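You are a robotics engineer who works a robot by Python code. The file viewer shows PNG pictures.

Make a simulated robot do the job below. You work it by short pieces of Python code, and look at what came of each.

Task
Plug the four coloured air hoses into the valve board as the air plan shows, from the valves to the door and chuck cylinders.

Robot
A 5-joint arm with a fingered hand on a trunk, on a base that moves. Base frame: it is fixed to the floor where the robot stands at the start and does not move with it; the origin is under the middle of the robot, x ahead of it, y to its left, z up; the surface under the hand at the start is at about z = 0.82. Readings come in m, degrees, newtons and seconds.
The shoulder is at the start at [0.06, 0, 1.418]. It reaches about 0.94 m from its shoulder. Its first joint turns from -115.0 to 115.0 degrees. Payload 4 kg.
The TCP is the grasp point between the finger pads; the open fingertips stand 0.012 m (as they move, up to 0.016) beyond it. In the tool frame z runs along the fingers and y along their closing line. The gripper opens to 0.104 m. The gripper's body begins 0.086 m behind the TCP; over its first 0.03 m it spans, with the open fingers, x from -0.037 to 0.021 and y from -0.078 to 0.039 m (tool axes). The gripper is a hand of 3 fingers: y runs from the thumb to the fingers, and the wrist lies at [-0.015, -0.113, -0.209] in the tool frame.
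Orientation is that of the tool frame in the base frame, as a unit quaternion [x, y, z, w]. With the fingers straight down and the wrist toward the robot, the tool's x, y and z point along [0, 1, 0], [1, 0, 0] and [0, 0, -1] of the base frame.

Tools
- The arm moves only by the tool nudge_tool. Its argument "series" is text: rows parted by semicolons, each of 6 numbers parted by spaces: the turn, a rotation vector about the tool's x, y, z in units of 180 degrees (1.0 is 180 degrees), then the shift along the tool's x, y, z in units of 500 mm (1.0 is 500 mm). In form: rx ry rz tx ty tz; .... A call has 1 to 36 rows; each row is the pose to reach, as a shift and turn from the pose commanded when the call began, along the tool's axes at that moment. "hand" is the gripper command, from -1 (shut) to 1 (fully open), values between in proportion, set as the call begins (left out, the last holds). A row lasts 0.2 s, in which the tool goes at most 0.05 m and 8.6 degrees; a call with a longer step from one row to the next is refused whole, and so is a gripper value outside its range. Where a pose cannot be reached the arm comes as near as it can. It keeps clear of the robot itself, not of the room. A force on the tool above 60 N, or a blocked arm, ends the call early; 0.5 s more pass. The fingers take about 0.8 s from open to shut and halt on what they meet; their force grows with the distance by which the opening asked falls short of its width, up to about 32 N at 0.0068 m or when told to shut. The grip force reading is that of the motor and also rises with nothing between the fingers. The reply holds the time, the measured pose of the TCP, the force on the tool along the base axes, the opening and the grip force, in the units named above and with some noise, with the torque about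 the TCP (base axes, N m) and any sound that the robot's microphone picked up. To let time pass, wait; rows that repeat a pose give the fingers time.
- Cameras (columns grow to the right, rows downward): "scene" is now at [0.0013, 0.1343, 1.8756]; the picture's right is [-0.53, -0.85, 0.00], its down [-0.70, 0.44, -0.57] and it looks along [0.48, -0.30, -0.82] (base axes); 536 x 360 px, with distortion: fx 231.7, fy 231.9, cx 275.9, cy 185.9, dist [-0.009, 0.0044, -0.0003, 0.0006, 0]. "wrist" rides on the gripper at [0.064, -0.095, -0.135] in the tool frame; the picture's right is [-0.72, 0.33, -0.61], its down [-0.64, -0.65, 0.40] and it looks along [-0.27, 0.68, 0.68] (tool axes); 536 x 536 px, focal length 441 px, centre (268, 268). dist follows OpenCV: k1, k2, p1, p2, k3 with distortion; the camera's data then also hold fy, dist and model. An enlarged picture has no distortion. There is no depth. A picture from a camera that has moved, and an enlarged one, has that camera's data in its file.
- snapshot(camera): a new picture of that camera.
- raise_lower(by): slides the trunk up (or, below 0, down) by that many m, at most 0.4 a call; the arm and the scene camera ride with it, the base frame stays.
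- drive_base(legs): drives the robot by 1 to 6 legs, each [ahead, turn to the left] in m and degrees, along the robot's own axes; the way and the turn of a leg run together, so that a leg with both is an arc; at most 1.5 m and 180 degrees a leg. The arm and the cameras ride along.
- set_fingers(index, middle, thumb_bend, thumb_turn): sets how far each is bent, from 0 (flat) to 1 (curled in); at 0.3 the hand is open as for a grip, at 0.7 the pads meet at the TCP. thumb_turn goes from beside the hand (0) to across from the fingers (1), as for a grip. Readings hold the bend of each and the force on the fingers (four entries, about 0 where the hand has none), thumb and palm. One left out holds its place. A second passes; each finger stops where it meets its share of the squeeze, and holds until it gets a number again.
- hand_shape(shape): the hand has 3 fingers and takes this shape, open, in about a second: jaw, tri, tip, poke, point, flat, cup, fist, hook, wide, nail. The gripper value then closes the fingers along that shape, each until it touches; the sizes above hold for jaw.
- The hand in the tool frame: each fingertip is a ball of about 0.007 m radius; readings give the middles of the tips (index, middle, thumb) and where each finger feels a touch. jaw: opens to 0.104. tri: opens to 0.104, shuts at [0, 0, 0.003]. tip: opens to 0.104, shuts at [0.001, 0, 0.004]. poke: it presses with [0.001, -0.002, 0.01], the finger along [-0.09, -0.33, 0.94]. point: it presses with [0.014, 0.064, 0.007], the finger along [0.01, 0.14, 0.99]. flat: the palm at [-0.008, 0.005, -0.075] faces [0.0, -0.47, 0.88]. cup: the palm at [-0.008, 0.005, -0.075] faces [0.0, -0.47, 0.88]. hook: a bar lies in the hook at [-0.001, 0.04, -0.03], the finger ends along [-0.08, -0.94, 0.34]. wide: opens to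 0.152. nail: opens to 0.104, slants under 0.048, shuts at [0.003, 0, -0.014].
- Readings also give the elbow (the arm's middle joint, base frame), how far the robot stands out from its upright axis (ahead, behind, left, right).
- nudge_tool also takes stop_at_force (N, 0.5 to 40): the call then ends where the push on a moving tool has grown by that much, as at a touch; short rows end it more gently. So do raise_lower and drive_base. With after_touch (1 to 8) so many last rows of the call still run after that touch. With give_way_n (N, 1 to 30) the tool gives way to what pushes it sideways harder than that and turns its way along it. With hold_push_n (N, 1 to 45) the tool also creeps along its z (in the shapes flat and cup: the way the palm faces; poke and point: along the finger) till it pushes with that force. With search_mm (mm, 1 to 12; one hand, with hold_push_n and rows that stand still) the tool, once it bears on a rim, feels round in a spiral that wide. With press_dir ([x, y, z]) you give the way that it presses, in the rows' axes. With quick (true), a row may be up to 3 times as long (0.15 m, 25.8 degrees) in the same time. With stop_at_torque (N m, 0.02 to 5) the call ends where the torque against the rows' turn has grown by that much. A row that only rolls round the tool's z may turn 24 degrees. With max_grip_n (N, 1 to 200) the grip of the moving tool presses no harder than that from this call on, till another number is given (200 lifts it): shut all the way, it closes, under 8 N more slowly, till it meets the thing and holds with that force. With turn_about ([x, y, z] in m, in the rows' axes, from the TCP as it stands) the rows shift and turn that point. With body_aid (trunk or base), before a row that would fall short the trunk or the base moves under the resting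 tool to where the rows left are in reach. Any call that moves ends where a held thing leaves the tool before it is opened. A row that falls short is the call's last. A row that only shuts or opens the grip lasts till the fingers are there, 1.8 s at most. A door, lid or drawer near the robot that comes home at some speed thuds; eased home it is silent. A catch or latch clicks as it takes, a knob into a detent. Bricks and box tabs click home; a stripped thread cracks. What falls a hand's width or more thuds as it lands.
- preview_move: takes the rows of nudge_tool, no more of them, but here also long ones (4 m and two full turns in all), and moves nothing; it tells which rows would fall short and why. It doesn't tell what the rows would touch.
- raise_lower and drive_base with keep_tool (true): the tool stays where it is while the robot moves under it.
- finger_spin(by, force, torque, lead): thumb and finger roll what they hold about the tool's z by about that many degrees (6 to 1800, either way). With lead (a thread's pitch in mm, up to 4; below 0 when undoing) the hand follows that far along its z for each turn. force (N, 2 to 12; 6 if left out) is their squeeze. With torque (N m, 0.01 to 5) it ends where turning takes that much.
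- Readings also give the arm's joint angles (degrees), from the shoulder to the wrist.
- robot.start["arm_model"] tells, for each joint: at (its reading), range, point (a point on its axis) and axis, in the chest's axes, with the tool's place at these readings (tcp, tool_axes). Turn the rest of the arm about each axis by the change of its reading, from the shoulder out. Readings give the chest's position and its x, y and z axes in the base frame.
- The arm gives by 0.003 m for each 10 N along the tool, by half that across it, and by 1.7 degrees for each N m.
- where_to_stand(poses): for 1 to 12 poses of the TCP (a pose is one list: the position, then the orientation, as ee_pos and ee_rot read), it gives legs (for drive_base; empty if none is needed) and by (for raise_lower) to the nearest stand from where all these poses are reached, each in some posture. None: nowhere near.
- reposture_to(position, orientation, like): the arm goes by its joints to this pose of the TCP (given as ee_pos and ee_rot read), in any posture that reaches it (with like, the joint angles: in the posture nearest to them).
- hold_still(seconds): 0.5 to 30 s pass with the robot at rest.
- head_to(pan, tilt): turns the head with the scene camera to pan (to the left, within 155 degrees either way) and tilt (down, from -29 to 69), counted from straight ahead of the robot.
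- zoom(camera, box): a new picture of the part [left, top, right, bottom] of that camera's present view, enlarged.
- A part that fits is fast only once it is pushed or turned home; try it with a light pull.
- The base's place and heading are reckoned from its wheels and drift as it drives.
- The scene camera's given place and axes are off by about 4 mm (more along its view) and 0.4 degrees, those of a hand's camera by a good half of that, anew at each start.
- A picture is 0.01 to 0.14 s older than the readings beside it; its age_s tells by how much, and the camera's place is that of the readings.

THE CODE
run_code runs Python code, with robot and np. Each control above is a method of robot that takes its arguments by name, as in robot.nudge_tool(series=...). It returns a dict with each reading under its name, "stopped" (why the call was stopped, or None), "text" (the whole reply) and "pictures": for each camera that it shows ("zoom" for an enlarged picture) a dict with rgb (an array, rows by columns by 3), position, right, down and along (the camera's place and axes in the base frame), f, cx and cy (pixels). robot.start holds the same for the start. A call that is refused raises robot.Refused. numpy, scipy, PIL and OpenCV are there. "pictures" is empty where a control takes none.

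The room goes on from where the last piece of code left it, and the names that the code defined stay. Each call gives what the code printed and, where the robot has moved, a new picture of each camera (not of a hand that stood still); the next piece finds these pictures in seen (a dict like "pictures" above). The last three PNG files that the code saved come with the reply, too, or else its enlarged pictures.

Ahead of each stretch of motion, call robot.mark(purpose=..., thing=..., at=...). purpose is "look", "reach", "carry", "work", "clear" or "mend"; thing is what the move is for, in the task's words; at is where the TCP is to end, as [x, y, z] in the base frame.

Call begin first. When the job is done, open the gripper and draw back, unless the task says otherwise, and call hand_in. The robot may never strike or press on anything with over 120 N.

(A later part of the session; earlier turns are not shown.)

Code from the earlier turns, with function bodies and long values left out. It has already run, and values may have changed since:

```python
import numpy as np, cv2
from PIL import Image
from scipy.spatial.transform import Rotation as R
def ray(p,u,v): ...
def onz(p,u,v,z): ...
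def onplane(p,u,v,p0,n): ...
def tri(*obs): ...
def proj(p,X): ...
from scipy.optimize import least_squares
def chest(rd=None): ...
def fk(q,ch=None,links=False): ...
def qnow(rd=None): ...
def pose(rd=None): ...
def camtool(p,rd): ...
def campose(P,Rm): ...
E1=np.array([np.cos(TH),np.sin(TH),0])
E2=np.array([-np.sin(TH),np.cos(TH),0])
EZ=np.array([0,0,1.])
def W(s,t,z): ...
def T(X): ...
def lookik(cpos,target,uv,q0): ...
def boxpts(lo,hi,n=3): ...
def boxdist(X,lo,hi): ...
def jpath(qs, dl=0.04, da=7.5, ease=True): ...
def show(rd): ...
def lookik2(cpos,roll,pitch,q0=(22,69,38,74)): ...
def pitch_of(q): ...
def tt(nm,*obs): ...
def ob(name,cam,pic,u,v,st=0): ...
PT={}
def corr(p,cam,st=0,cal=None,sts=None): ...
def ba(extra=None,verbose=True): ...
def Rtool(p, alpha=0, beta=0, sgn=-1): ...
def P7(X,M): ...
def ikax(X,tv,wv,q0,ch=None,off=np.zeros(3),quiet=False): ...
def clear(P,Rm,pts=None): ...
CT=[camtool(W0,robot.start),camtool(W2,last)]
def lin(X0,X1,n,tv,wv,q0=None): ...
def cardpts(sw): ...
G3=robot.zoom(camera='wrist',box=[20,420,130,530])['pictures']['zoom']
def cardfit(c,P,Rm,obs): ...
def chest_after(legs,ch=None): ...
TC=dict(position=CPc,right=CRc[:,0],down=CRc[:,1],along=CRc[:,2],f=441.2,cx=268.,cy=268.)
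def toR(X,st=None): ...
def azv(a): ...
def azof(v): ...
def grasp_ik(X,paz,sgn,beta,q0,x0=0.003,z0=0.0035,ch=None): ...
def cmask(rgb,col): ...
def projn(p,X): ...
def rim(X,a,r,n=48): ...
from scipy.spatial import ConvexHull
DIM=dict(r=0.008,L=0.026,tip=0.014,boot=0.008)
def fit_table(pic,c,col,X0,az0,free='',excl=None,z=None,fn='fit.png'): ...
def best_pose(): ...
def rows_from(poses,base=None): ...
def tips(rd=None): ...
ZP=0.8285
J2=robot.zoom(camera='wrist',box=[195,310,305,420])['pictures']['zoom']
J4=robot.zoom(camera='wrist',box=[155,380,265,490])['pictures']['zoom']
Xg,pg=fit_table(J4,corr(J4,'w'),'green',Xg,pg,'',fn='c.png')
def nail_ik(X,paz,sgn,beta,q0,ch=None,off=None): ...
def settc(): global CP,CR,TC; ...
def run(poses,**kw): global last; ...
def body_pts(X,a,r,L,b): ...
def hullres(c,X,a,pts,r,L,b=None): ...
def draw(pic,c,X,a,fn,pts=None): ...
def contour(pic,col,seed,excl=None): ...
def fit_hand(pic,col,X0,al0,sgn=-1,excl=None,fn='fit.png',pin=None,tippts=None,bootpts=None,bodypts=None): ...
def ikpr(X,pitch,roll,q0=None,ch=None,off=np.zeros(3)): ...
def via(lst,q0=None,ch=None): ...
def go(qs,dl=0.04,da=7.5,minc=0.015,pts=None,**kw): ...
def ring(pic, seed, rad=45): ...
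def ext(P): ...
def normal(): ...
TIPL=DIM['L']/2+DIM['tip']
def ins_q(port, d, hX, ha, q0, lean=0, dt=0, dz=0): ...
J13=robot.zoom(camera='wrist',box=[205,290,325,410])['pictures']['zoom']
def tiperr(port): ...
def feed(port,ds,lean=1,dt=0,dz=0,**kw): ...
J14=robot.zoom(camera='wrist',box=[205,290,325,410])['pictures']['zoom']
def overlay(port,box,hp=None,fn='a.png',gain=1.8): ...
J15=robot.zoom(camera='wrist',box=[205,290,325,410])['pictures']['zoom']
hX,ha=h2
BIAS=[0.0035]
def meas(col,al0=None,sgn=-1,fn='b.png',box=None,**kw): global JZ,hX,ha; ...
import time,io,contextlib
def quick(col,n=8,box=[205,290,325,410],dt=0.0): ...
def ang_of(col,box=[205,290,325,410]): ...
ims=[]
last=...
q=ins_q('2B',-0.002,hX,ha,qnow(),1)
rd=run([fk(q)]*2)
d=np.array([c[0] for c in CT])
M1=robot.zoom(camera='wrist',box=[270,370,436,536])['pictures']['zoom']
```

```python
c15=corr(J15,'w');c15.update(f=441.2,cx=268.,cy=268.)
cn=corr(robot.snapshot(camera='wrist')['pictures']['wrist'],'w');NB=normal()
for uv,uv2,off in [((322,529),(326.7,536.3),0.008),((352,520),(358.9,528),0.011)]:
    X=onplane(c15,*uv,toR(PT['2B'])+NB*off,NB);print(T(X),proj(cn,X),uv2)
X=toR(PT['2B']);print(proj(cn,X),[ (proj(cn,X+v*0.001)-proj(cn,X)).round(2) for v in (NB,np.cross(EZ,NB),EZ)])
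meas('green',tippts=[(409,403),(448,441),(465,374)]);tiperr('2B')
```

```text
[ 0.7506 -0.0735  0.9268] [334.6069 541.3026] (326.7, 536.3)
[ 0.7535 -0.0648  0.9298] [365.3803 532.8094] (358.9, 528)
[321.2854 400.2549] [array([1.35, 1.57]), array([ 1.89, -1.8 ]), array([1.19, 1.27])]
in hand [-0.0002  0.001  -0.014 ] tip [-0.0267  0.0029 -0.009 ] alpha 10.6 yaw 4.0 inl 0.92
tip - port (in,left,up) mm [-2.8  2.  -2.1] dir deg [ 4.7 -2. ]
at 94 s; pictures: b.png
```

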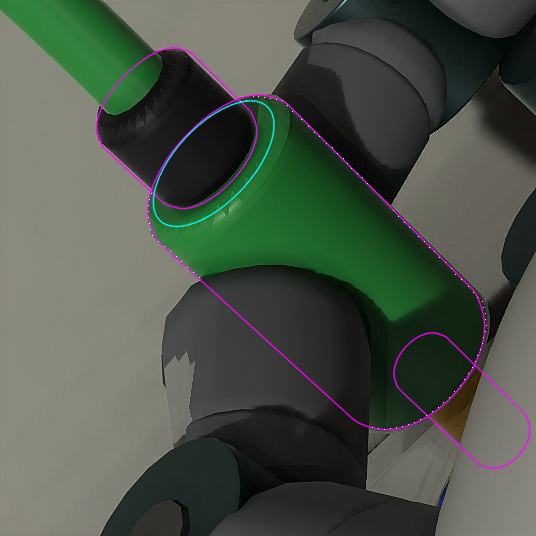

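```python
from scipy.ndimage import map_coordinates
def parts(X,a):
    L=DIM['L']
    return [body_pts(X,a,DIM['r'],L,DIM['b']),body_pts(X+a*(L/2+DIM['tip']/2),a,0.003,DIM['tip'],0.0007),body_pts(X-a*(L/2+DIM['boot']/2),a,0.005,DIM['boot'],0.001)]
def edges(pic,c,X,a,col,rng=8):
    img=cv2.GaussianBlur(pic['rgb'].astype(np.float32),(0,0),0.8);img=np.log(img+12)
    m=cmask(pic['rgb'],col);hs=[];out=[]
    hsv=cv2.cvtColor(cv2.GaussianBlur(pic['rgb'],(0,0),1.0),cv2.COLOR_RGB2HSV).astype(int)
    brass=(hsv[...,0]>10)&(hsv[...,0]<34)&(hsv[...,1]>80)
    for S_ in parts(X,a):
        uv=projn(c,S_);H=ConvexHull(uv);hs.append((uv[H.vertices],H.equations))
    for k,(poly,eq) in enumerate(hs[:2]):
        pl=np.vstack([poly,poly[:1]]);s=np.r_[0,np.cumsum(np.linalg.norm(np.diff(pl,axis=0),axis=1))];pts=[]
        for t in np.arange(0,s[-1],4 if k==0 else 2.5):
            p=np.array([np.interp(t,s,pl[:,0]),np.interp(t,s,pl[:,1])]);n=eq[np.argmax(eq[:,:2]@p+eq[:,2]),:2]
            if any(j!=k and (e[:,:2]@p+e[:,2]).max()<4 for j,(_,e) in enumerate(hs)): continue
            pi=(p-n*(rng+3)).astype(int)
            if min(pi.min(),p.min())<10 or max(pi.max(),p.max())>525: continue
            if not (m if k==0 else brass)[pi[1],pi[0]]: continue
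            d=np.arange(-rng,rng+0.1,0.5);tg=np.array([-n[1],n[0]])
            Q=p[None,None]+d[:,None,None]*n+np.array([-2,0,2])[None,:,None]*tg-0.5
            pr=np.stack([map_coordinates(img[...,ch],[Q[...,1],Q[...,0]],order=1).mean(1) for ch in range(3)],1)
            g=np.linalg.norm(pr[2:]-pr[:-2],axis=1);i=np.argmax(g)
            if g[i]>0.06 and 0<i<len(g)-1: pts.append(p+n*d[i+1])
        out.append(np.array(pts).reshape(-1,2))
    return out
def refine(pic,c,X,a,col,fixz=False,fn='b.png',pin=None):
    for it,rng in enumerate([10,7,5]):
        E=edges(pic,c,X,a,col,rng);b1=np.cross(a,[0.01,0.02,1.]);b1/=np.linalg.norm(b1);b2=np.cross(a,b1)
        def un(x):
            v=a+(x[3]*b1+x[4]*b2)*50;return X+x[:3],v/np.linalg.norm(v)
        def f(x):
            Xn,an=un(x);r=[]
            for S_,e in zip(parts(Xn,an),E):
                if len(e): eq=ConvexHull(projn(c,S_)).equations;r+=list((e@eq[:,:2].T+eq[:,2]).max(1))
            return np.r_[r,x/0.004]
        s=least_squares(f,np.zeros(5),loss='cauchy',f_scale=[3,1.5,1][it],x_scale=1e-3);X,a=un(s.x)
    draw(pic,c,X,a,fn,np.vstack(E).repeat(3,0));return X,a,[len(e) for e in E],float(np.median(abs(s.fun)))
def tcam(pic):
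    c=dict(TC);c.update(f=pic['f'],cx=pic['cx'],cy=pic['cy']);return c
for pic,X0,az0,col in [(J4,Xg,pg,'green'),(J2,W(0.4468,-0.3075,ZP),-176.5,'green'),(G3,W(0.4021,0.3149,ZP),97,'red')]:
    X,a,n,e=refine(pic,corr(pic,'w'),X0,azv(az0),col,fn='c.png');print('table',T(X),T(a),n,e)
def showh(X,a,*r): print('hand',X,'tip',X+a*TIPL,'alpha',np.degrees(np.arcsin(a[2])).round(1),'yaw',np.degrees(np.arcsin(a[1])).round(1),*r)
for pic in [J13,J14,J15,JZ]:
    with contextlib.redirect_stdout(io.StringIO()): X,a=fit_hand(pic,'green',hX,11)
    showh(X,a);showh(*refine(pic,tcam(pic),X,a,'green'))
```

```text
table [ 0.447  -0.3063  0.8267] [-0.9991 -0.0269  0.0316] [163, 109] 0.06747830212665562
table [ 0.4465 -0.3072  0.8279] [-0.9944 -0.0892 -0.0569] [178, 19] 0.13408193109020772
table [0.4026 0.3123 0.8223] [-0.1365  0.9892 -0.0533] [87, 57] 0.26789244485004815
hand [ 0.001   0.0006 -0.0141] tip [-0.0254  0.0011 -0.0086] alpha 11.8 yaw 1.1
hand [ 0.0012  0.0003 -0.0146] tip [-0.0253  0.0006 -0.0094] alpha 11.2 yaw 0.6 [141, 19] 0.4734688483279683
hand [ 0.001   0.0001 -0.0135] tip [-0.0255 -0.0019 -0.0088] alpha 10.2 yaw -4.2
hand [ 0.0014 -0.0005 -0.0143] tip [-0.0251 -0.0026 -0.0096] alpha 10.0 yaw -4.4 [143, 22] 0.4899308250112142
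hand [ 0.0019  0.0002 -0.0137] tip [-0.0242  0.0031 -0.0072] alpha 13.8 yaw 6.2
hand [ 0.0022 -0.0002 -0.0143] tip [-0.0239  0.0028 -0.0079] alpha 13.8 yaw 6.3 [139, 28] 0.4104229328012732
hand [-0.0003  0.0011 -0.0138] tip [-0.0269  0.003  -0.009 ] alpha 10.1 yaw 3.9
hand [-0.0001  0.0007 -0.0145] tip [-0.0267  0.0023 -0.01  ] alpha 9.5 yaw 3.5 [135, 13] 0.4215317052915566
at 94 s; pictures: c.png, fit.png, b.png
```

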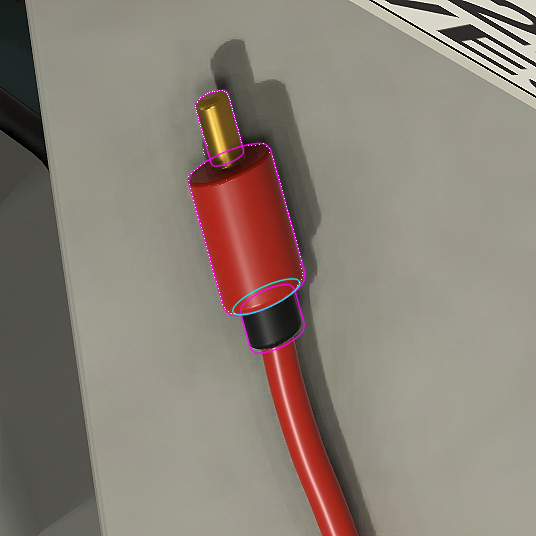

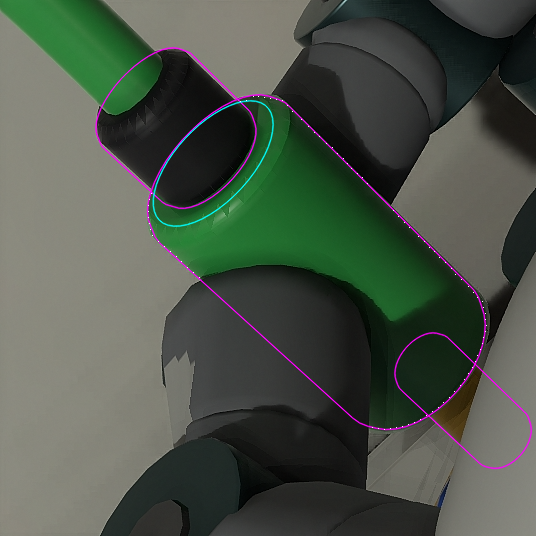

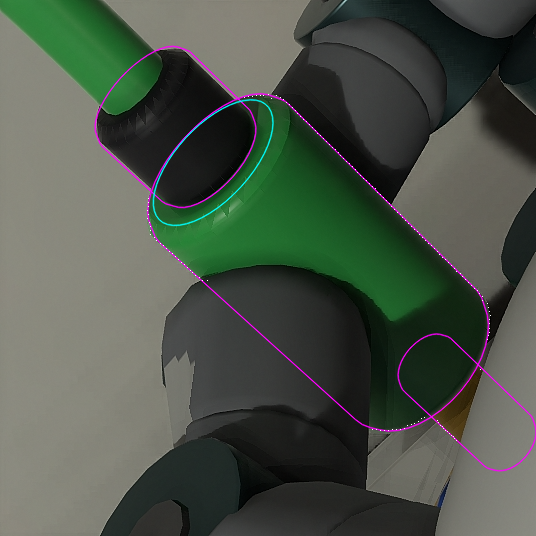

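```python
BIAS[0]=0.0025
def meas(col,al0=None,sgn=-1,fn='b.png',box=None,**kw):
    global hX,ha,JZ
    JZ=robot.zoom(camera='wrist',box=box or [205,290,325,410])['pictures']['zoom']
    with contextlib.redirect_stdout(io.StringIO()): X,a=fit_hand(JZ,col,hX,np.degrees(np.arcsin(ha[2])) if al0 is None else al0,sgn,fn=fn,**kw)
    X,a,n,e=refine(JZ,tcam(JZ),X,a,col,fn=fn)
    d=X-TC['position'];hX,ha=X-d/np.linalg.norm(d)*BIAS[0],a;showh(hX,ha,n,round(e,2))
    return hX,ha
def shift(steps,**kw):
    # steps of (in,left,up) in mm from here, keeping the plug's direction
    P,Rm=best_pose();NB=normal();M=np.array([NB,np.cross(EZ,NB),EZ]);off=hX+ha*TIPL
    X=P+Rm@off;w=Rm@ha;q0=ikax(X,ha,w,qnow(),off=off);base=fk(q0)
    ps=[fk(ikax(X+M.T@np.array(s)/1000,ha,w,q0,off=off)) for s in steps]
    global last
    rd=robot.nudge_tool(series=rows_from(ps,base),**kw);last=rd;show(rd)
    print(rd['finger forces'],[l for l in rd['text'].split('\n') if 'sound' in l or 'mean' in l or 'click' in l or 'heard' in l]);return rd
meas('green')
rd=shift([(0.3,-1.8,0),(1.2,-1.8,0),(2.1,-1.8,0),(3,-1.8,0),(3,-1.8,0),(3,-1.8,0)],stop_at_force=2.5)
meas('green');tiperr('2B');overlay('2B',[270,355,340,425],(hX,ha))
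```

```text
hand [ 0.0009 -0.0008 -0.0164] tip [-0.0257  0.0009 -0.0119] alpha 9.5 yaw 3.5 [136, 14] 0.47
t 95.7 stop stopped in row 6: the force on the tool changed by as much as was asked; the commanded pose now lies on the row's line, as far along as the tool got TCP(stz) [ 0.7194 -0.0573  0.8724] q [  34.7   79.6   99.8   -9.  -113.9] F(stz) [-1.  -0.1 -0.5] M [-0.01, 0.01, 0.0] open 0.0042 grip 13.9
[14.6, 0.0, 0.1, 0.1, 14.3, 0.1] ['mean force: [-2.18, -0.33, -0.62]']
hand [ 0.0011 -0.0008 -0.0164] tip [-0.0253  0.0014 -0.0113] alpha 10.9 yaw 4.6 [140, 18] 0.47
tip - port (in,left,up) mm [ 0.6  1.6 -1.5] dir deg [ 4.9 -2.6]
at 96 s; pictures: scene, wrist, b.png, a.png
```

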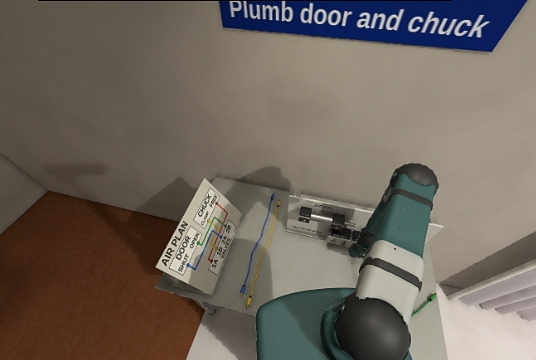

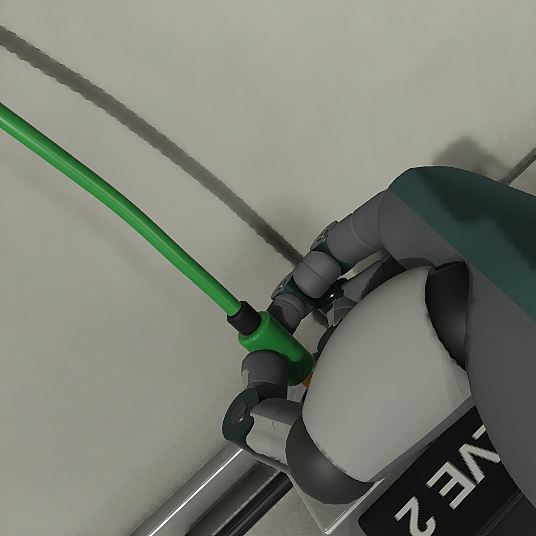

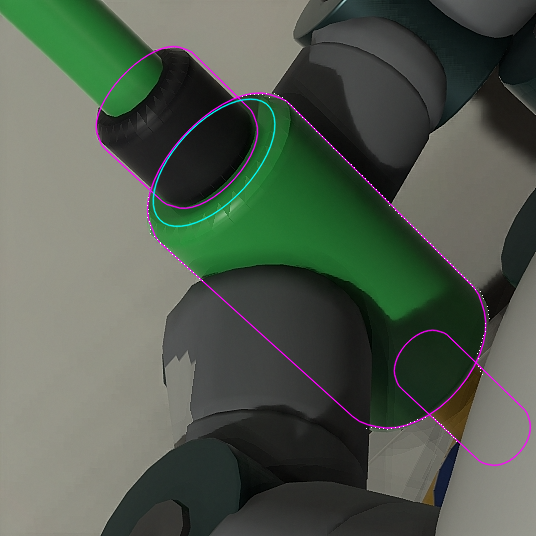

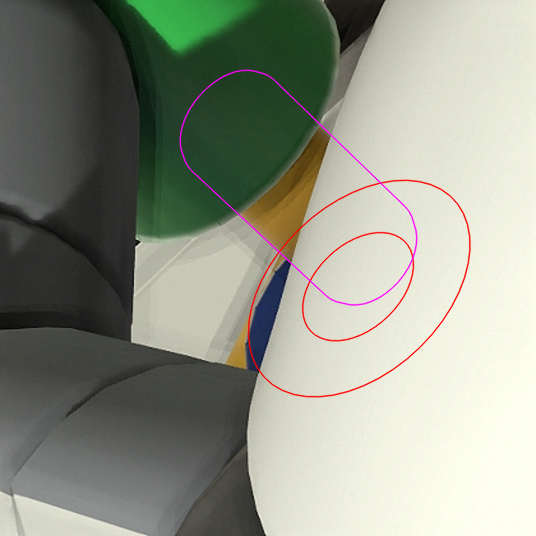

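```python
def snapw(): return robot.snapshot(camera='wrist')['pictures']['wrist']
def track(ref,new,pts,win=21):
    g0=cv2.cvtColor(ref['rgb'],cv2.COLOR_RGB2GRAY);g1=cv2.cvtColor(new['rgb'],cv2.COLOR_RGB2GRAY)
    g1=np.clip(g1*(g0[430:,300:].mean()/g1[430:,300:].mean()),0,255).astype(np.uint8)
    p0=np.array(pts,np.float32).reshape(-1,1,2)-0.5
    p1,st,er=cv2.calcOpticalFlowPyrLK(g0,g1,p0,None,winSize=(win,win),maxLevel=2,criteria=(3,50,0.001))
    return p1[:,0]+0.5,st[:,0],er[:,0]
REF=snapw();cR=corr(REF,'w');NB=normal();MB=np.array([NB,np.cross(EZ,NB),EZ])
LM=[(410,518),(424,500),(440,488),(458,470),(474,450),(490,435),(361,522),(329,528)]
LX=[onplane(cR,*uv,toR(PT['2B'])+NB*(0.011 if i<7 else 0.008),NB) for i,uv in enumerate(LM)]
def truemove(new):
    # error of the reported camera place (in,left,up mm), from landmarks, relative to REF
    p1,st,er=track(REF,new,LM);c=corr(new,'w');ok=(st>0)&(er<14)&(p1.max(1)<531)
    def f(x):
        cc=dict(c);cc['position']=c['position']+MB.T@x[:3]/1000
        Mx=R.from_rotvec(np.radians(x[3:])).as_matrix()
        for k in('right','down','along'):cc[k]=Mx@c[k]
        return np.r_[((projn(cc,np.array(LX))-p1)[ok]/0.25).ravel(),x[:3]/1.2,x[3:]/0.15]
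    s=least_squares(f,np.zeros(6),loss='soft_l1');e=s.x[:3]+MB@np.cross(np.radians(s.x[3:]),toR(PT['2B'])-c['position'])*1000
    print('pose error',e.round(1),'used',ok.sum(),'cost',round(s.cost,1));return e
e0=tiperr('2B')*1000
rd=shift([(-1.5,-0.5,0.3),(-1.5,-2.3,1.7),(-1.5,-2.3,1.7),(-1.5,-2.3,1.7)])
meas('green');e1=tiperr('2B')*1000;er=truemove(snapw());print('moved',(e1+er-e0).round(1));overlay('2B',[270,355,340,425],(hX,ha))
```

```text
tip - port (in,left,up) mm [ 0.6  1.6 -1.5] dir deg [ 4.9 -2.6]
t 96.6 stop None TCP(stz) [ 0.7186 -0.06    0.8747] q [  35.    79.3  100.    -8.9 -114.2] F(stz) [0.3 0.5 0.3] M [0.0, 0.02, -0.01] open 0.0042 grip 13.8
[14.2, 0.1, 0.0, 0.0, 14.2, 0.1] ['mean force: [0.47, 0.1, -0.23]']
hand [ 0.0012 -0.0009 -0.0164] tip [-0.0253  0.0007 -0.0116] alpha 10.4 yaw 3.4 [140, 16] 0.04
tip - port (in,left,up) mm [-0.5 -2.5  1.4] dir deg [ 4.2 -1.4]
pose error [ 0.1  1.5 -0.3] used 8 cost 25.0
moved [-1.  -2.6  2.6]
at 98 s; pictures: scene, wrist, b.png, a.png
```

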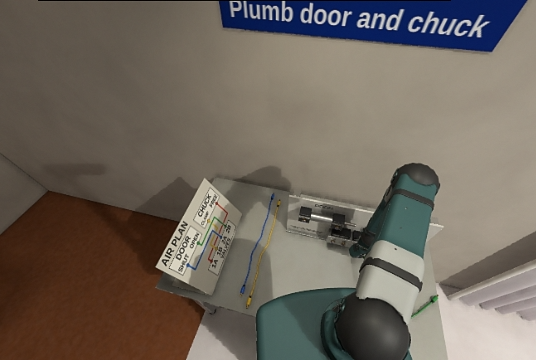

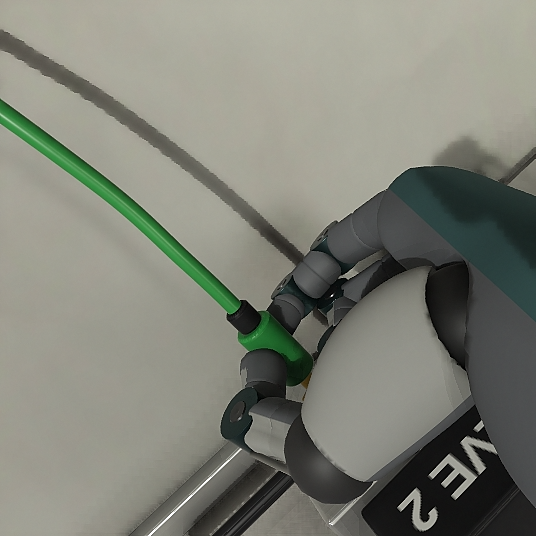

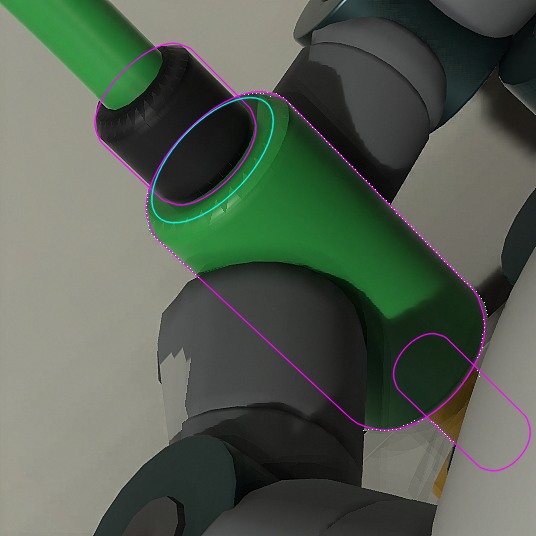

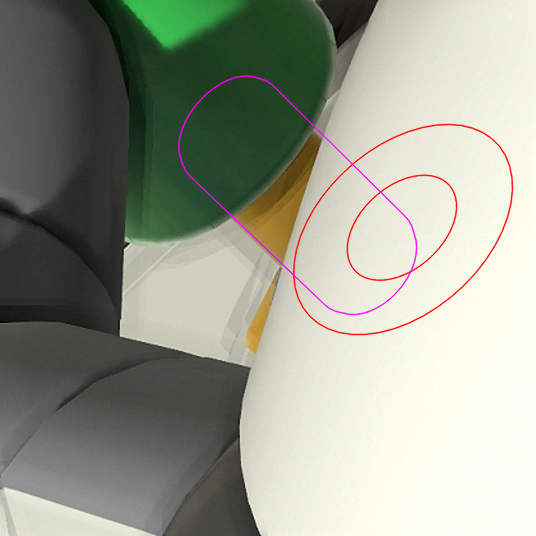

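```python
rd=shift([(k,0.3,-0.5) for k in (0.5,1.5,2.5,3.5,4.5,5.5,6.5)],stop_at_force=3.5)
meas('green');e1=tiperr('2B')*1000;er=truemove(snapw());print('moved',(e1+er-e0).round(1));overlay('2B',[270,355,340,425],(hX,ha))
```

```text
t 99.8 stop None TCP(stz) [ 0.7247 -0.0597  0.8736] q [  34.7   79.5   99.1   -8.1 -113.9] F(stz) [-3.1  1.  -1. ] M [-0.03, -0.01, 0.06] open 0.0042 grip 14.3
[14.9, 0.0, 0.0, 0.0, 13.7, 0.0] []
hand [ 0.0016 -0.0008 -0.0164] tip [-0.0248  0.0009 -0.0111] alpha 11.3 yaw 3.6 [139, 19] 0.48
tip - port (in,left,up) mm [ 4.6 -1.   1. ] dir deg [ 4.  -2.2]
pose error [-0.3  0.7 -1.1] used 8 cost 3.7
moved [ 3.7 -1.9  1.4]
at 100 s; pictures: scene, wrist, b.png, a.png
```

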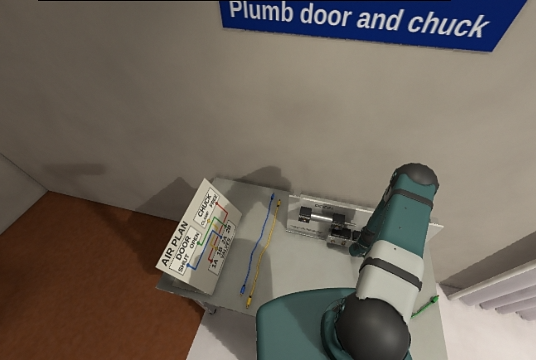

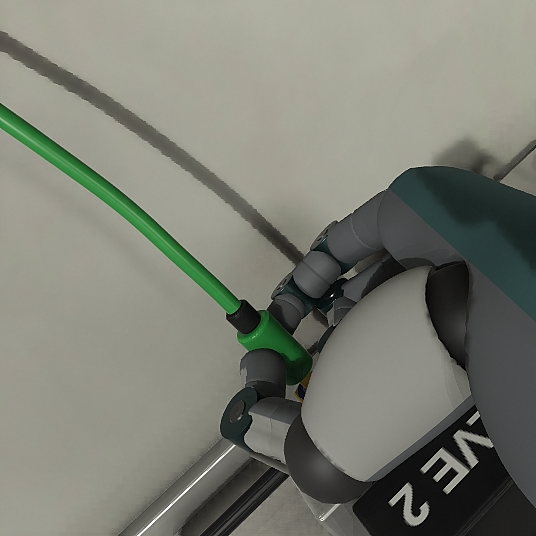

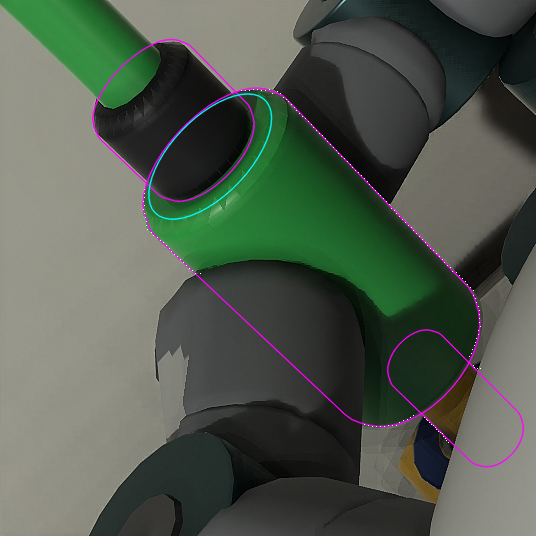

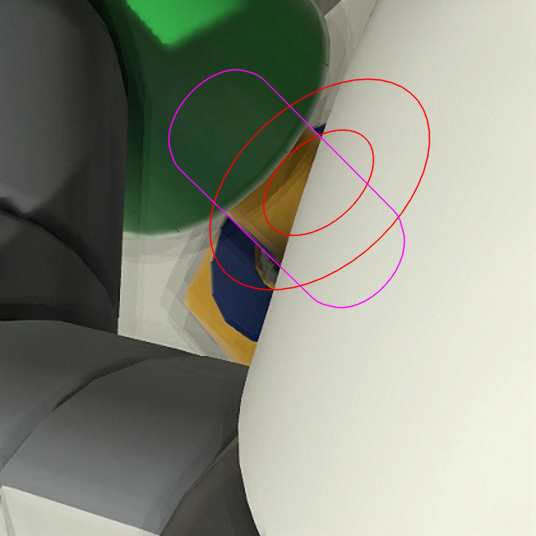

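```python
rd=shift([(0.5,0.4,-0.2),(1.5,0.8,-0.4),(3,1.2,-0.6),(4.5,1.4,-0.6),(6,1.4,-0.6),(7.5,1.4,-0.6),(9,1.4,-0.6),(10.5,1.4,-0.6),(12,1.4,-0.6)],stop_at_force=16,hand=-1,max_grip_n=20)
print(rd['text'])
meas('green');e1=tiperr('2B')*1000;overlay('2B',[260,345,340,425],(hX,ha))
```

```text
t 101.9 stop None TCP(stz) [ 0.7305 -0.0566  0.8721] q [  34.2   80.    97.3   -6.6 -113.4] F(stz) [-11.4  -1.6  -0.6] M [0.0, -0.13, 0.14] open 0.0041 grip 19.8
[19.5, 0.0, 0.1, 0.1, 20.1, 0.0] []
t: 101.9
ee_pos: [0.7115, -0.1748, 0.8721]
ee_rot: [0.029, 0.935, -0.348, 0.068]
ft_force: [-11.5, 0.3, -0.6]
moment: [0.0, -0.13, 0.14]
opening: 0.0041
grasp_force: 19.8
shape: nail
bend: [0.75, 1.0, 0.5, 1.0]
finger forces: [19.5, 0.0, 0.1, 0.1, 20.1, 0.0]
fingertips: [[0.0048, 0.0079, -0.0138], [-0.0092, -0.0019, -0.0587], [0.0048, -0.0117, -0.0155]]
touch: [[0.0036, 0.0046, -0.013], -, [0.0056, -0.0095, -0.0154]]
joint angles: [34.2, 80.0, 0.0, 97.3, 0.0, -6.6, -113.4]
elbow: [0.6444, -0.1029, 1.4559]
joints allow a turn about the tool's z of: [0.0, 0.0]
trunk travel left (down, up): [-0.948, 0.042]
robot x, y, heading: [0.2748, 0.0258, 9.9]
stands out: [0.45, 0.286, 0.326, 0.326]
chest position: [0.2726, 0.0245, 1.4351]
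chest axes: [[0.9844, 0.176, 0.0012], [-0.176, 0.9844, -0.0004], [-0.0012, 0.0002, 1.0]]
head pan, tilt: [-4.9, 52.0]
hand [ 0.003  -0.001  -0.0169] tip [-0.0234 -0.0018 -0.0116] alpha 11.3 yaw -1.8 [142, 10] 0.37
tip - port (in,left,up) mm [ 9.9 -0.4  0.6] dir deg [-0.2  1.1]
at 102 s; pictures: scene, wrist, b.png, a.png
```

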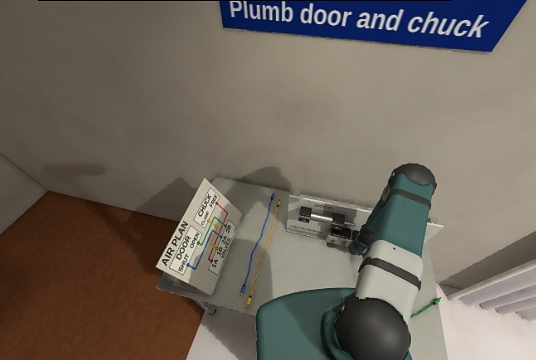

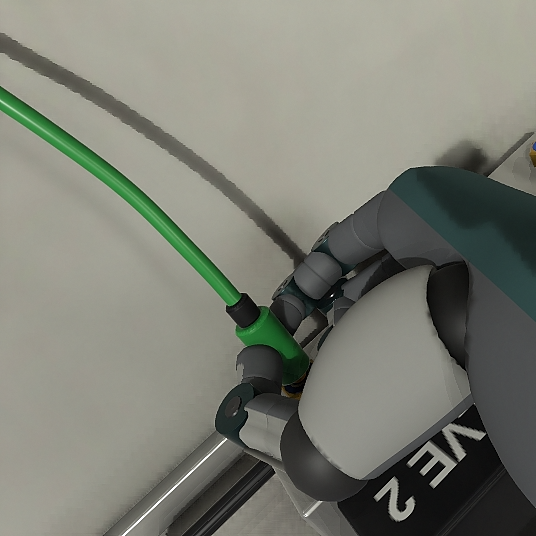

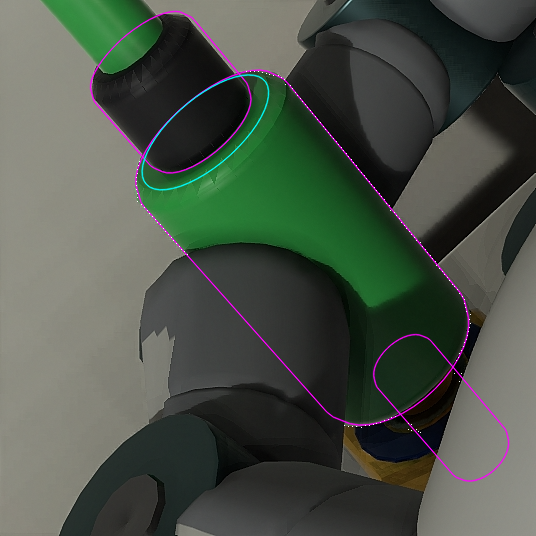

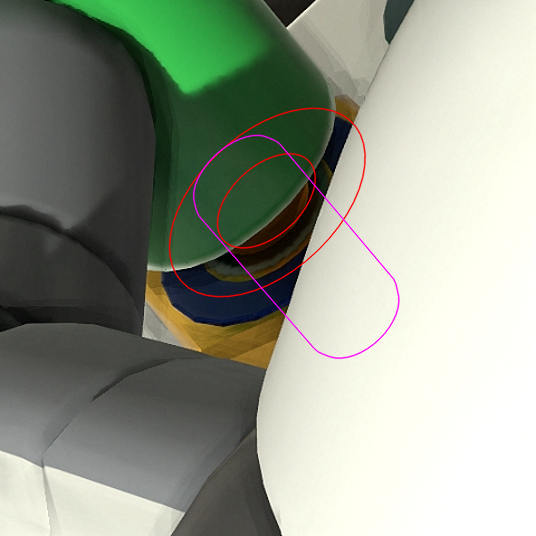

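```python
rd=shift([(k,0,0) for k in (1,2,3,4,5,6,7,8)],stop_at_force=10,hand=-1,max_grip_n=26)
print(rd['text'])
meas('green');e1=tiperr('2B')*1000;overlay('2B',[260,345,340,425],(hX,ha))
```

```text
t 104.5 stop stopped in row 8: the force on the tool changed by as much as was asked; the commanded pose now lies on the row's line, as far along as the tool got TCP(stz) [ 0.7319 -0.0566  0.8725] q [  34.1   79.9   97.2   -6.4 -113.8] F(stz) [-6.9 -3.9  0.9] M [0.04, -0.09, 0.18] open 0.0041 grip 25.9
[24.2, 3.5, 0.1, 0.0, 26.6, 0.1] []
t: 104.5
ee_pos: [0.7129, -0.175, 0.8725]
ee_rot: [0.025, 0.935, -0.347, 0.07]
ft_force: [-7.4, -2.7, 0.9]
moment: [0.04, -0.09, 0.18]
opening: 0.0041
grasp_force: 25.9
shape: nail
bend: [0.75, 1.0, 0.5, 1.0]
finger forces: [24.2, 3.5, 0.1, 0.0, 26.6, 0.1]
fingertips: [[0.0048, 0.0079, -0.0138], [-0.0091, -0.0036, -0.0584], [0.0045, -0.0121, -0.016]]
touch: [[0.0046, 0.005, -0.0129], [-0.0181, 0.0266, -0.0384], [0.0036, -0.0091, -0.0149]]
joint angles: [34.1, 79.9, 0.0, 97.2, 0.0, -6.4, -113.8]
elbow: [0.6458, -0.0993, 1.4562]
joints allow a turn about the tool's z of: [0.0, 0.0]
trunk travel left (down, up): [-0.948, 0.042]
robot x, y, heading: [0.2751, 0.0258, 10.0]
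stands out: [0.451, 0.286, 0.326, 0.326]
chest position: [0.273, 0.024, 1.435]
chest axes: [[0.9843, 0.1764, 0.0012], [-0.1764, 0.9843, 0.0], [-0.0012, -0.0002, 1.0]]
head pan, tilt: [-4.9, 52.0]
stopped in row 8: the force on the tool changed by as much as was asked; the commanded pose now lies on the row's line, as far along as the tool got
hand [ 0.0025 -0.0011 -0.0169] tip [-0.0238 -0.0026 -0.011 ] alpha 12.6 yaw -3.2 [139, 2] 0.45
tip - port (in,left,up) mm [10.9 -2.1  0.3] dir deg [-1.4  0.9]
at 104 s; pictures: scene, wrist, b.png, a.png
```

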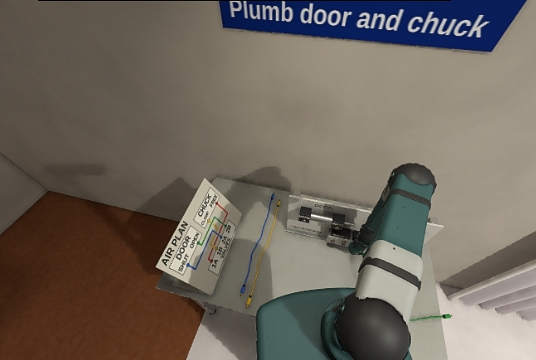

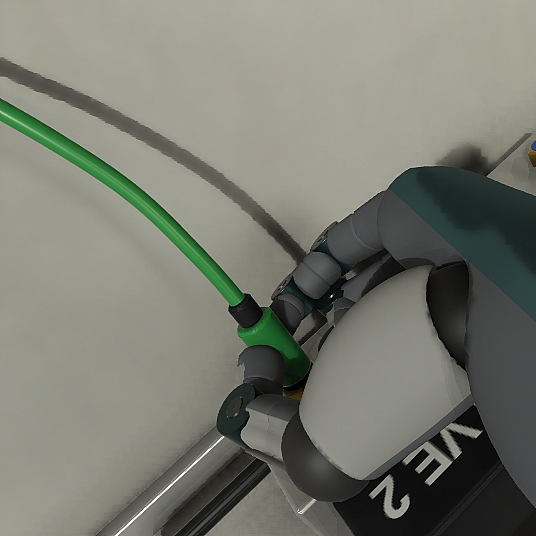

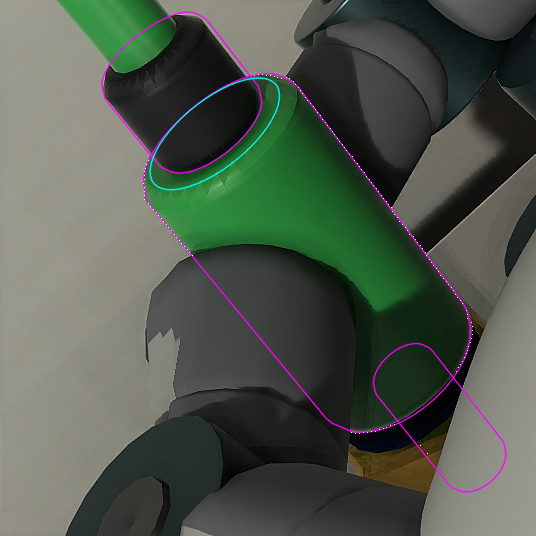

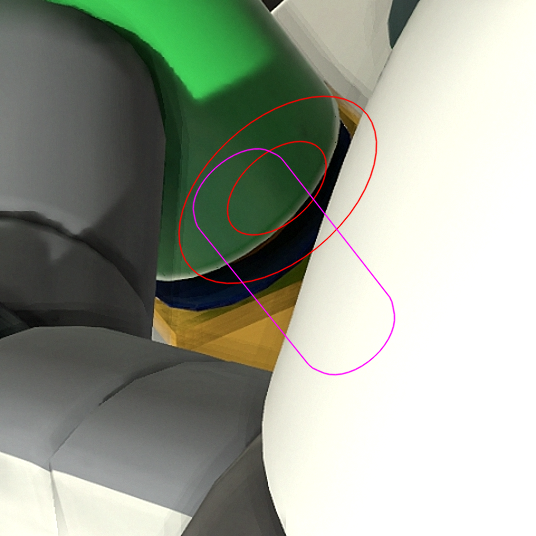

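```python
def dirv(al,yw=0,sgn=-1):
    al,yw=np.radians([al,yw]);return np.array([sgn*np.cos(al)*np.cos(yw),np.sin(yw),np.sin(al)*np.cos(yw)])
def pivot(al1,yw1,steps,dx=0.0,sgn=-1,**kw):
    global last
    P,Rm=best_pose();NB=normal();pin=np.array([0.004,-0.002,-0.0155]);X=P+Rm@pin
    a0=Rm.T@NB;al0,yw0=np.degrees(np.arctan2(a0[2],abs(a0[0]))),np.degrees(np.arcsin(a0[1]));print('from',al0,yw0)
    q0=ikax(X,a0,NB,qnow(),off=pin);q=q0;ps=[]
    for k in np.linspace(0,1,steps+1)[1:]:
        q=ikax(X+NB*dx*k,dirv(al0+(al1-al0)*k,yw0+(yw1-yw0)*k,sgn),NB,q,off=pin);ps.append(fk(q))
    rd=robot.nudge_tool(series=rows_from(ps,fk(q0)),**kw);last=rd;show(rd);print(rd['finger forces']);return rd
rd=pivot(22,0,5,dx=-0.002,hand=-1,max_grip_n=15)
meas('green',al0=22)
rd=shift([(k,0,0) for k in (1,2,3,4,5,6,7,8,9,10,11,12)],stop_at_force=18,hand=-1,max_grip_n=26)
print(rd['text'])
meas('green');e1=tiperr('2B')*1000;overlay('2B',[250,340,330,420],(hX,ha))
```

```text
from 12.376388577409134 -1.4584022855489447
t 105.8 stop None TCP(stz) [ 0.7336 -0.0591  0.874 ] q [  34.2   80.7  102.5  -21.3 -119. ] F(stz) [-3.8 -0.3 -0.1] M [0.01, 0.0, 0.01] open 0.0041 grip 15.5
[16.7, 0.0, 0.1, 0.1, 16.1, 0.0]
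hand [ 0.0012 -0.0008 -0.0167] tip [-0.0242 -0.0013 -0.0076] alpha 19.8 yaw -1.1 [132, 4] 0.41
t 108.9 stop stopped in row 12: the force on the tool changed by as much as was asked; the commanded pose now lies on the row's line, as far along as the tool got TCP(stz) [ 0.7363 -0.0566  0.8726] q [  33.9   80.8  101.8  -20.4 -119. ] F(stz) [-6.4 -7.1  1.3] M [0.07, -0.01, 0.09] open 0.0029 grip 25.8
[23.4, 0.9, 0.0, 0.1, 28.7, 0.0] ['heard: snap']
t: 108.9
ee_pos: [0.7173, -0.1757, 0.8726]
ee_rot: [0.001, 0.914, -0.378, 0.147]
ft_force: [-7.5, -6.0, 1.3]
moment: [0.07, -0.01, 0.09]
opening: 0.0029
grasp_force: 25.8
shape: nail
bend: [0.75, 1.0, 0.5, 1.0]
finger forces: [23.4, 0.9, 0.0, 0.1, 28.7, 0.0]
fingertips: [[0.004, 0.0077, -0.0128], [-0.0092, -0.002, -0.058], [0.0046, -0.012, -0.0161]]
touch: [[0.0035, 0.0041, -0.0122], [-0.0149, 0.0271, -0.0333], [0.0033, -0.0087, -0.0154]]
joint angles: [33.9, 80.8, 0.0, 101.8, 0.0, -20.4, -119.0]
elbow: [0.6426, -0.1046, 1.4517]
joints allow a turn about the tool's z of: [0.0, 0.0]
trunk travel left (down, up): [-0.948, 0.042]
robot x, y, heading: [0.275, 0.0258, 10.0]
stands out: [0.434, 0.286, 0.326, 0.326]
chest position: [0.274, 0.0228, 1.4356]
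chest axes: [[0.9843, 0.1762, 0.0012], [-0.1762, 0.9843, 0.0004], [-0.0011, -0.0006, 1.0]]
head pan, tilt: [-4.9, 52.0]
heard: snap
stopped in row 12: the force on the tool changed by as much as was asked; the commanded pose now lies on the row's line, as far along as the tool got
hand [ 0.0024 -0.0013 -0.0174] tip [-0.0227 -0.0031 -0.0077] alpha 21.2 yaw -3.8 [134, 17] 0.44
tip - port (in,left,up) mm [12.4 -2.1  1.9] dir deg [-2.5  3. ]
at 109 s; pictures: scene, wrist, b.png, a.png
```

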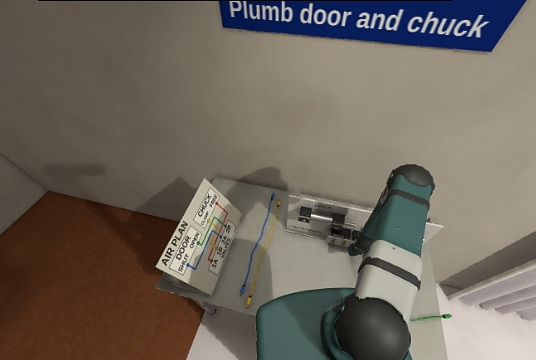

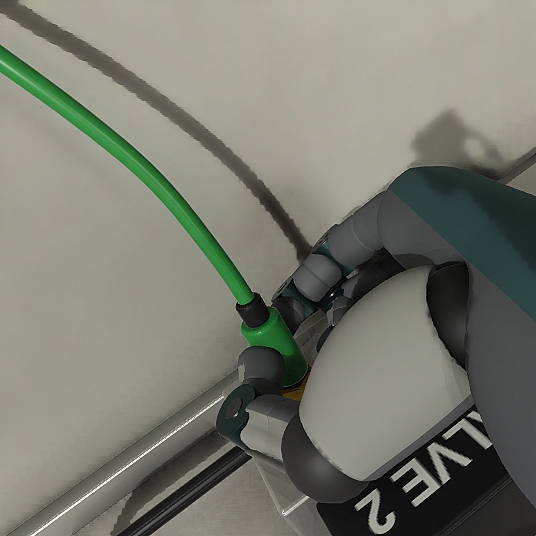

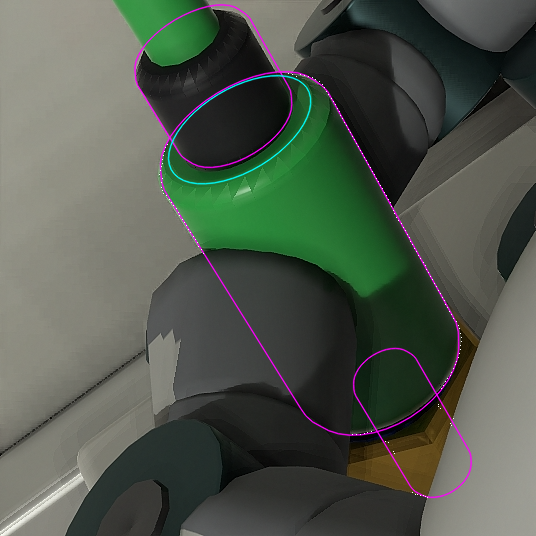

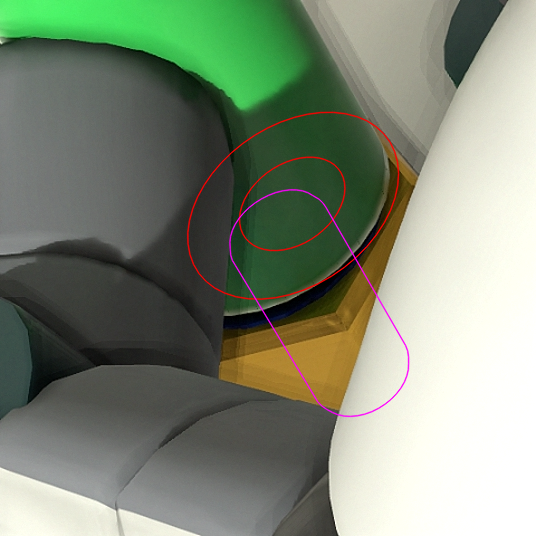

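```python
rd=shift([(-1.5,-1,0),(-3,-2,0),(-4.5,-2.5,0),(-5.5,-2.5,0),(-5.5,-2.5,0),(-5.5,-2.5,0)])
meas('green');e1=tiperr('2B')*1000;overlay('2B',[250,340,330,420],(hX,ha))
```

```text
t 110.3 stop None TCP(stz) [ 0.7355 -0.0633  0.8752] q [  34.7   80.5  102.5  -21.4 -119.2] F(stz) [ 4.8  6.2 -1.4] M [-0.06, 0.06, -0.1] open 0.0031 grip 26.3
[25.3, 0.1, 0.0, 0.0, 22.7, 0.1] ['mean force: [4.69, 5.23, -2.0]']
hand [ 0.0001  0.0004 -0.018 ] tip [-0.0255  0.0018 -0.0095] alpha 18.4 yaw 3.1 [135, 4] 0.38
tip - port (in,left,up) mm [13.4  0.1  1.6] dir deg [4.  0.6]
at 110 s; pictures: scene, wrist, b.png, a.png
```

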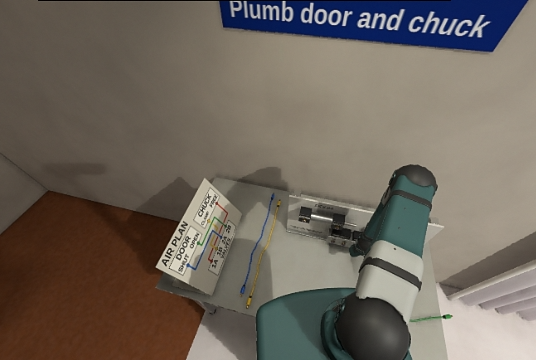

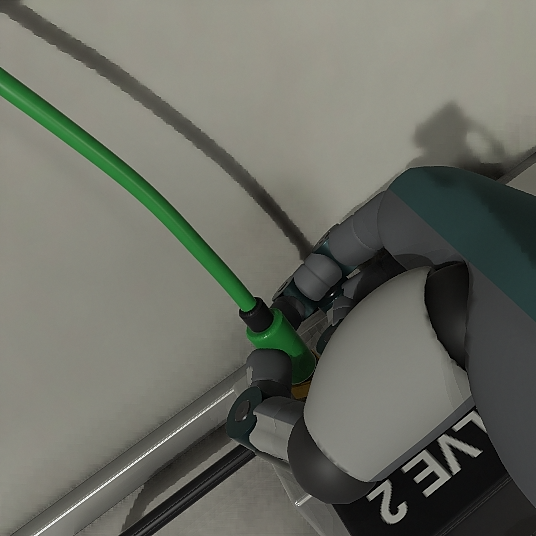

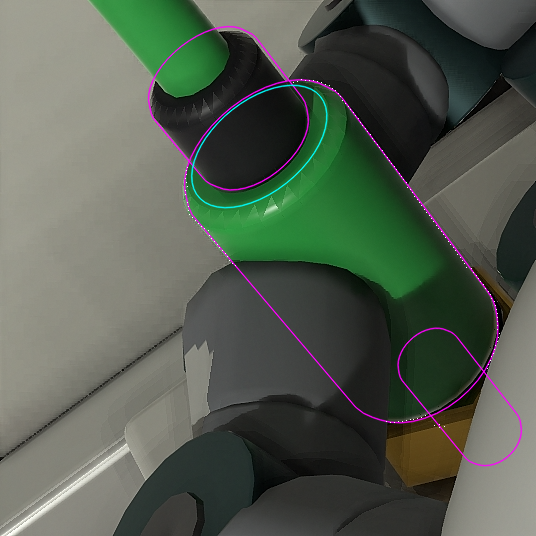

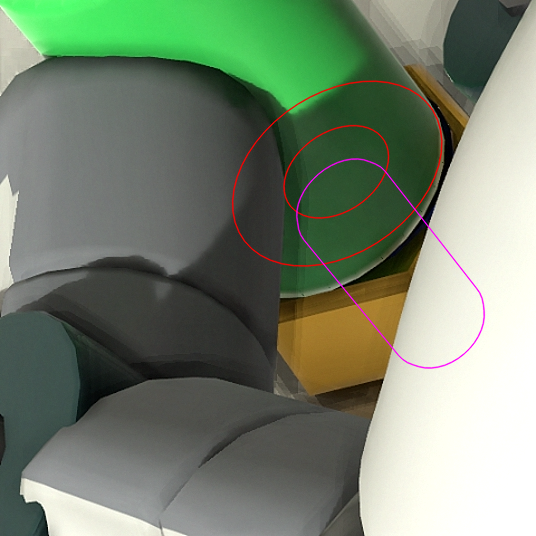

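```python
robot.mark(purpose="clear",thing="green hose plug in 2B",at=W(0.66,-0.07,0.93).tolist())
P,Rm=best_pose()
def offq(v,q=None):
    q=qnow() if q is None else q;P,Rm=fk(q);return ikax(P+v,ha,Rm@ha,q)
q0=qnow();zt=fk(q0)[1][:,2]
ps=[fk(offq(v)) for v in [0.0015*E2+0.001*E1,0.0015*E2,0.0015*E2-0.004*zt-0.002*E1,-0.012*zt-0.008*E1,-0.024*zt-0.018*E1,-0.036*zt-0.03*E1+0.008*EZ]]
rd=robot.nudge_tool(series=rows_from(ps,fk(q0)),hand=-0.44);last=rd;show(rd)
S5=robot.snapshot(camera='scene')['pictures']['scene']
N1=robot.zoom(camera='scene',box=[205,260,295,320])['pictures']['zoom']
N2=robot.zoom(camera='scene',box=[145,170,305,310])['pictures']['zoom']
N3=robot.zoom(camera='scene',box=[390,285,480,345])['pictures']['zoom']
```

```text
t 112.0 stop None TCP(stz) [ 0.6911 -0.0373  0.9073] q [  32.9   75.2  115.3  -28.8 -117.6] F(stz) [-0.1 -0.1  0.4] M [0.0, 0.0, 0.0] open 0.0303 grip 0.1
at 112 s; pictures: scene, wrist, 323_zoom.png, 324_zoom.png, 325_zoom.png
```

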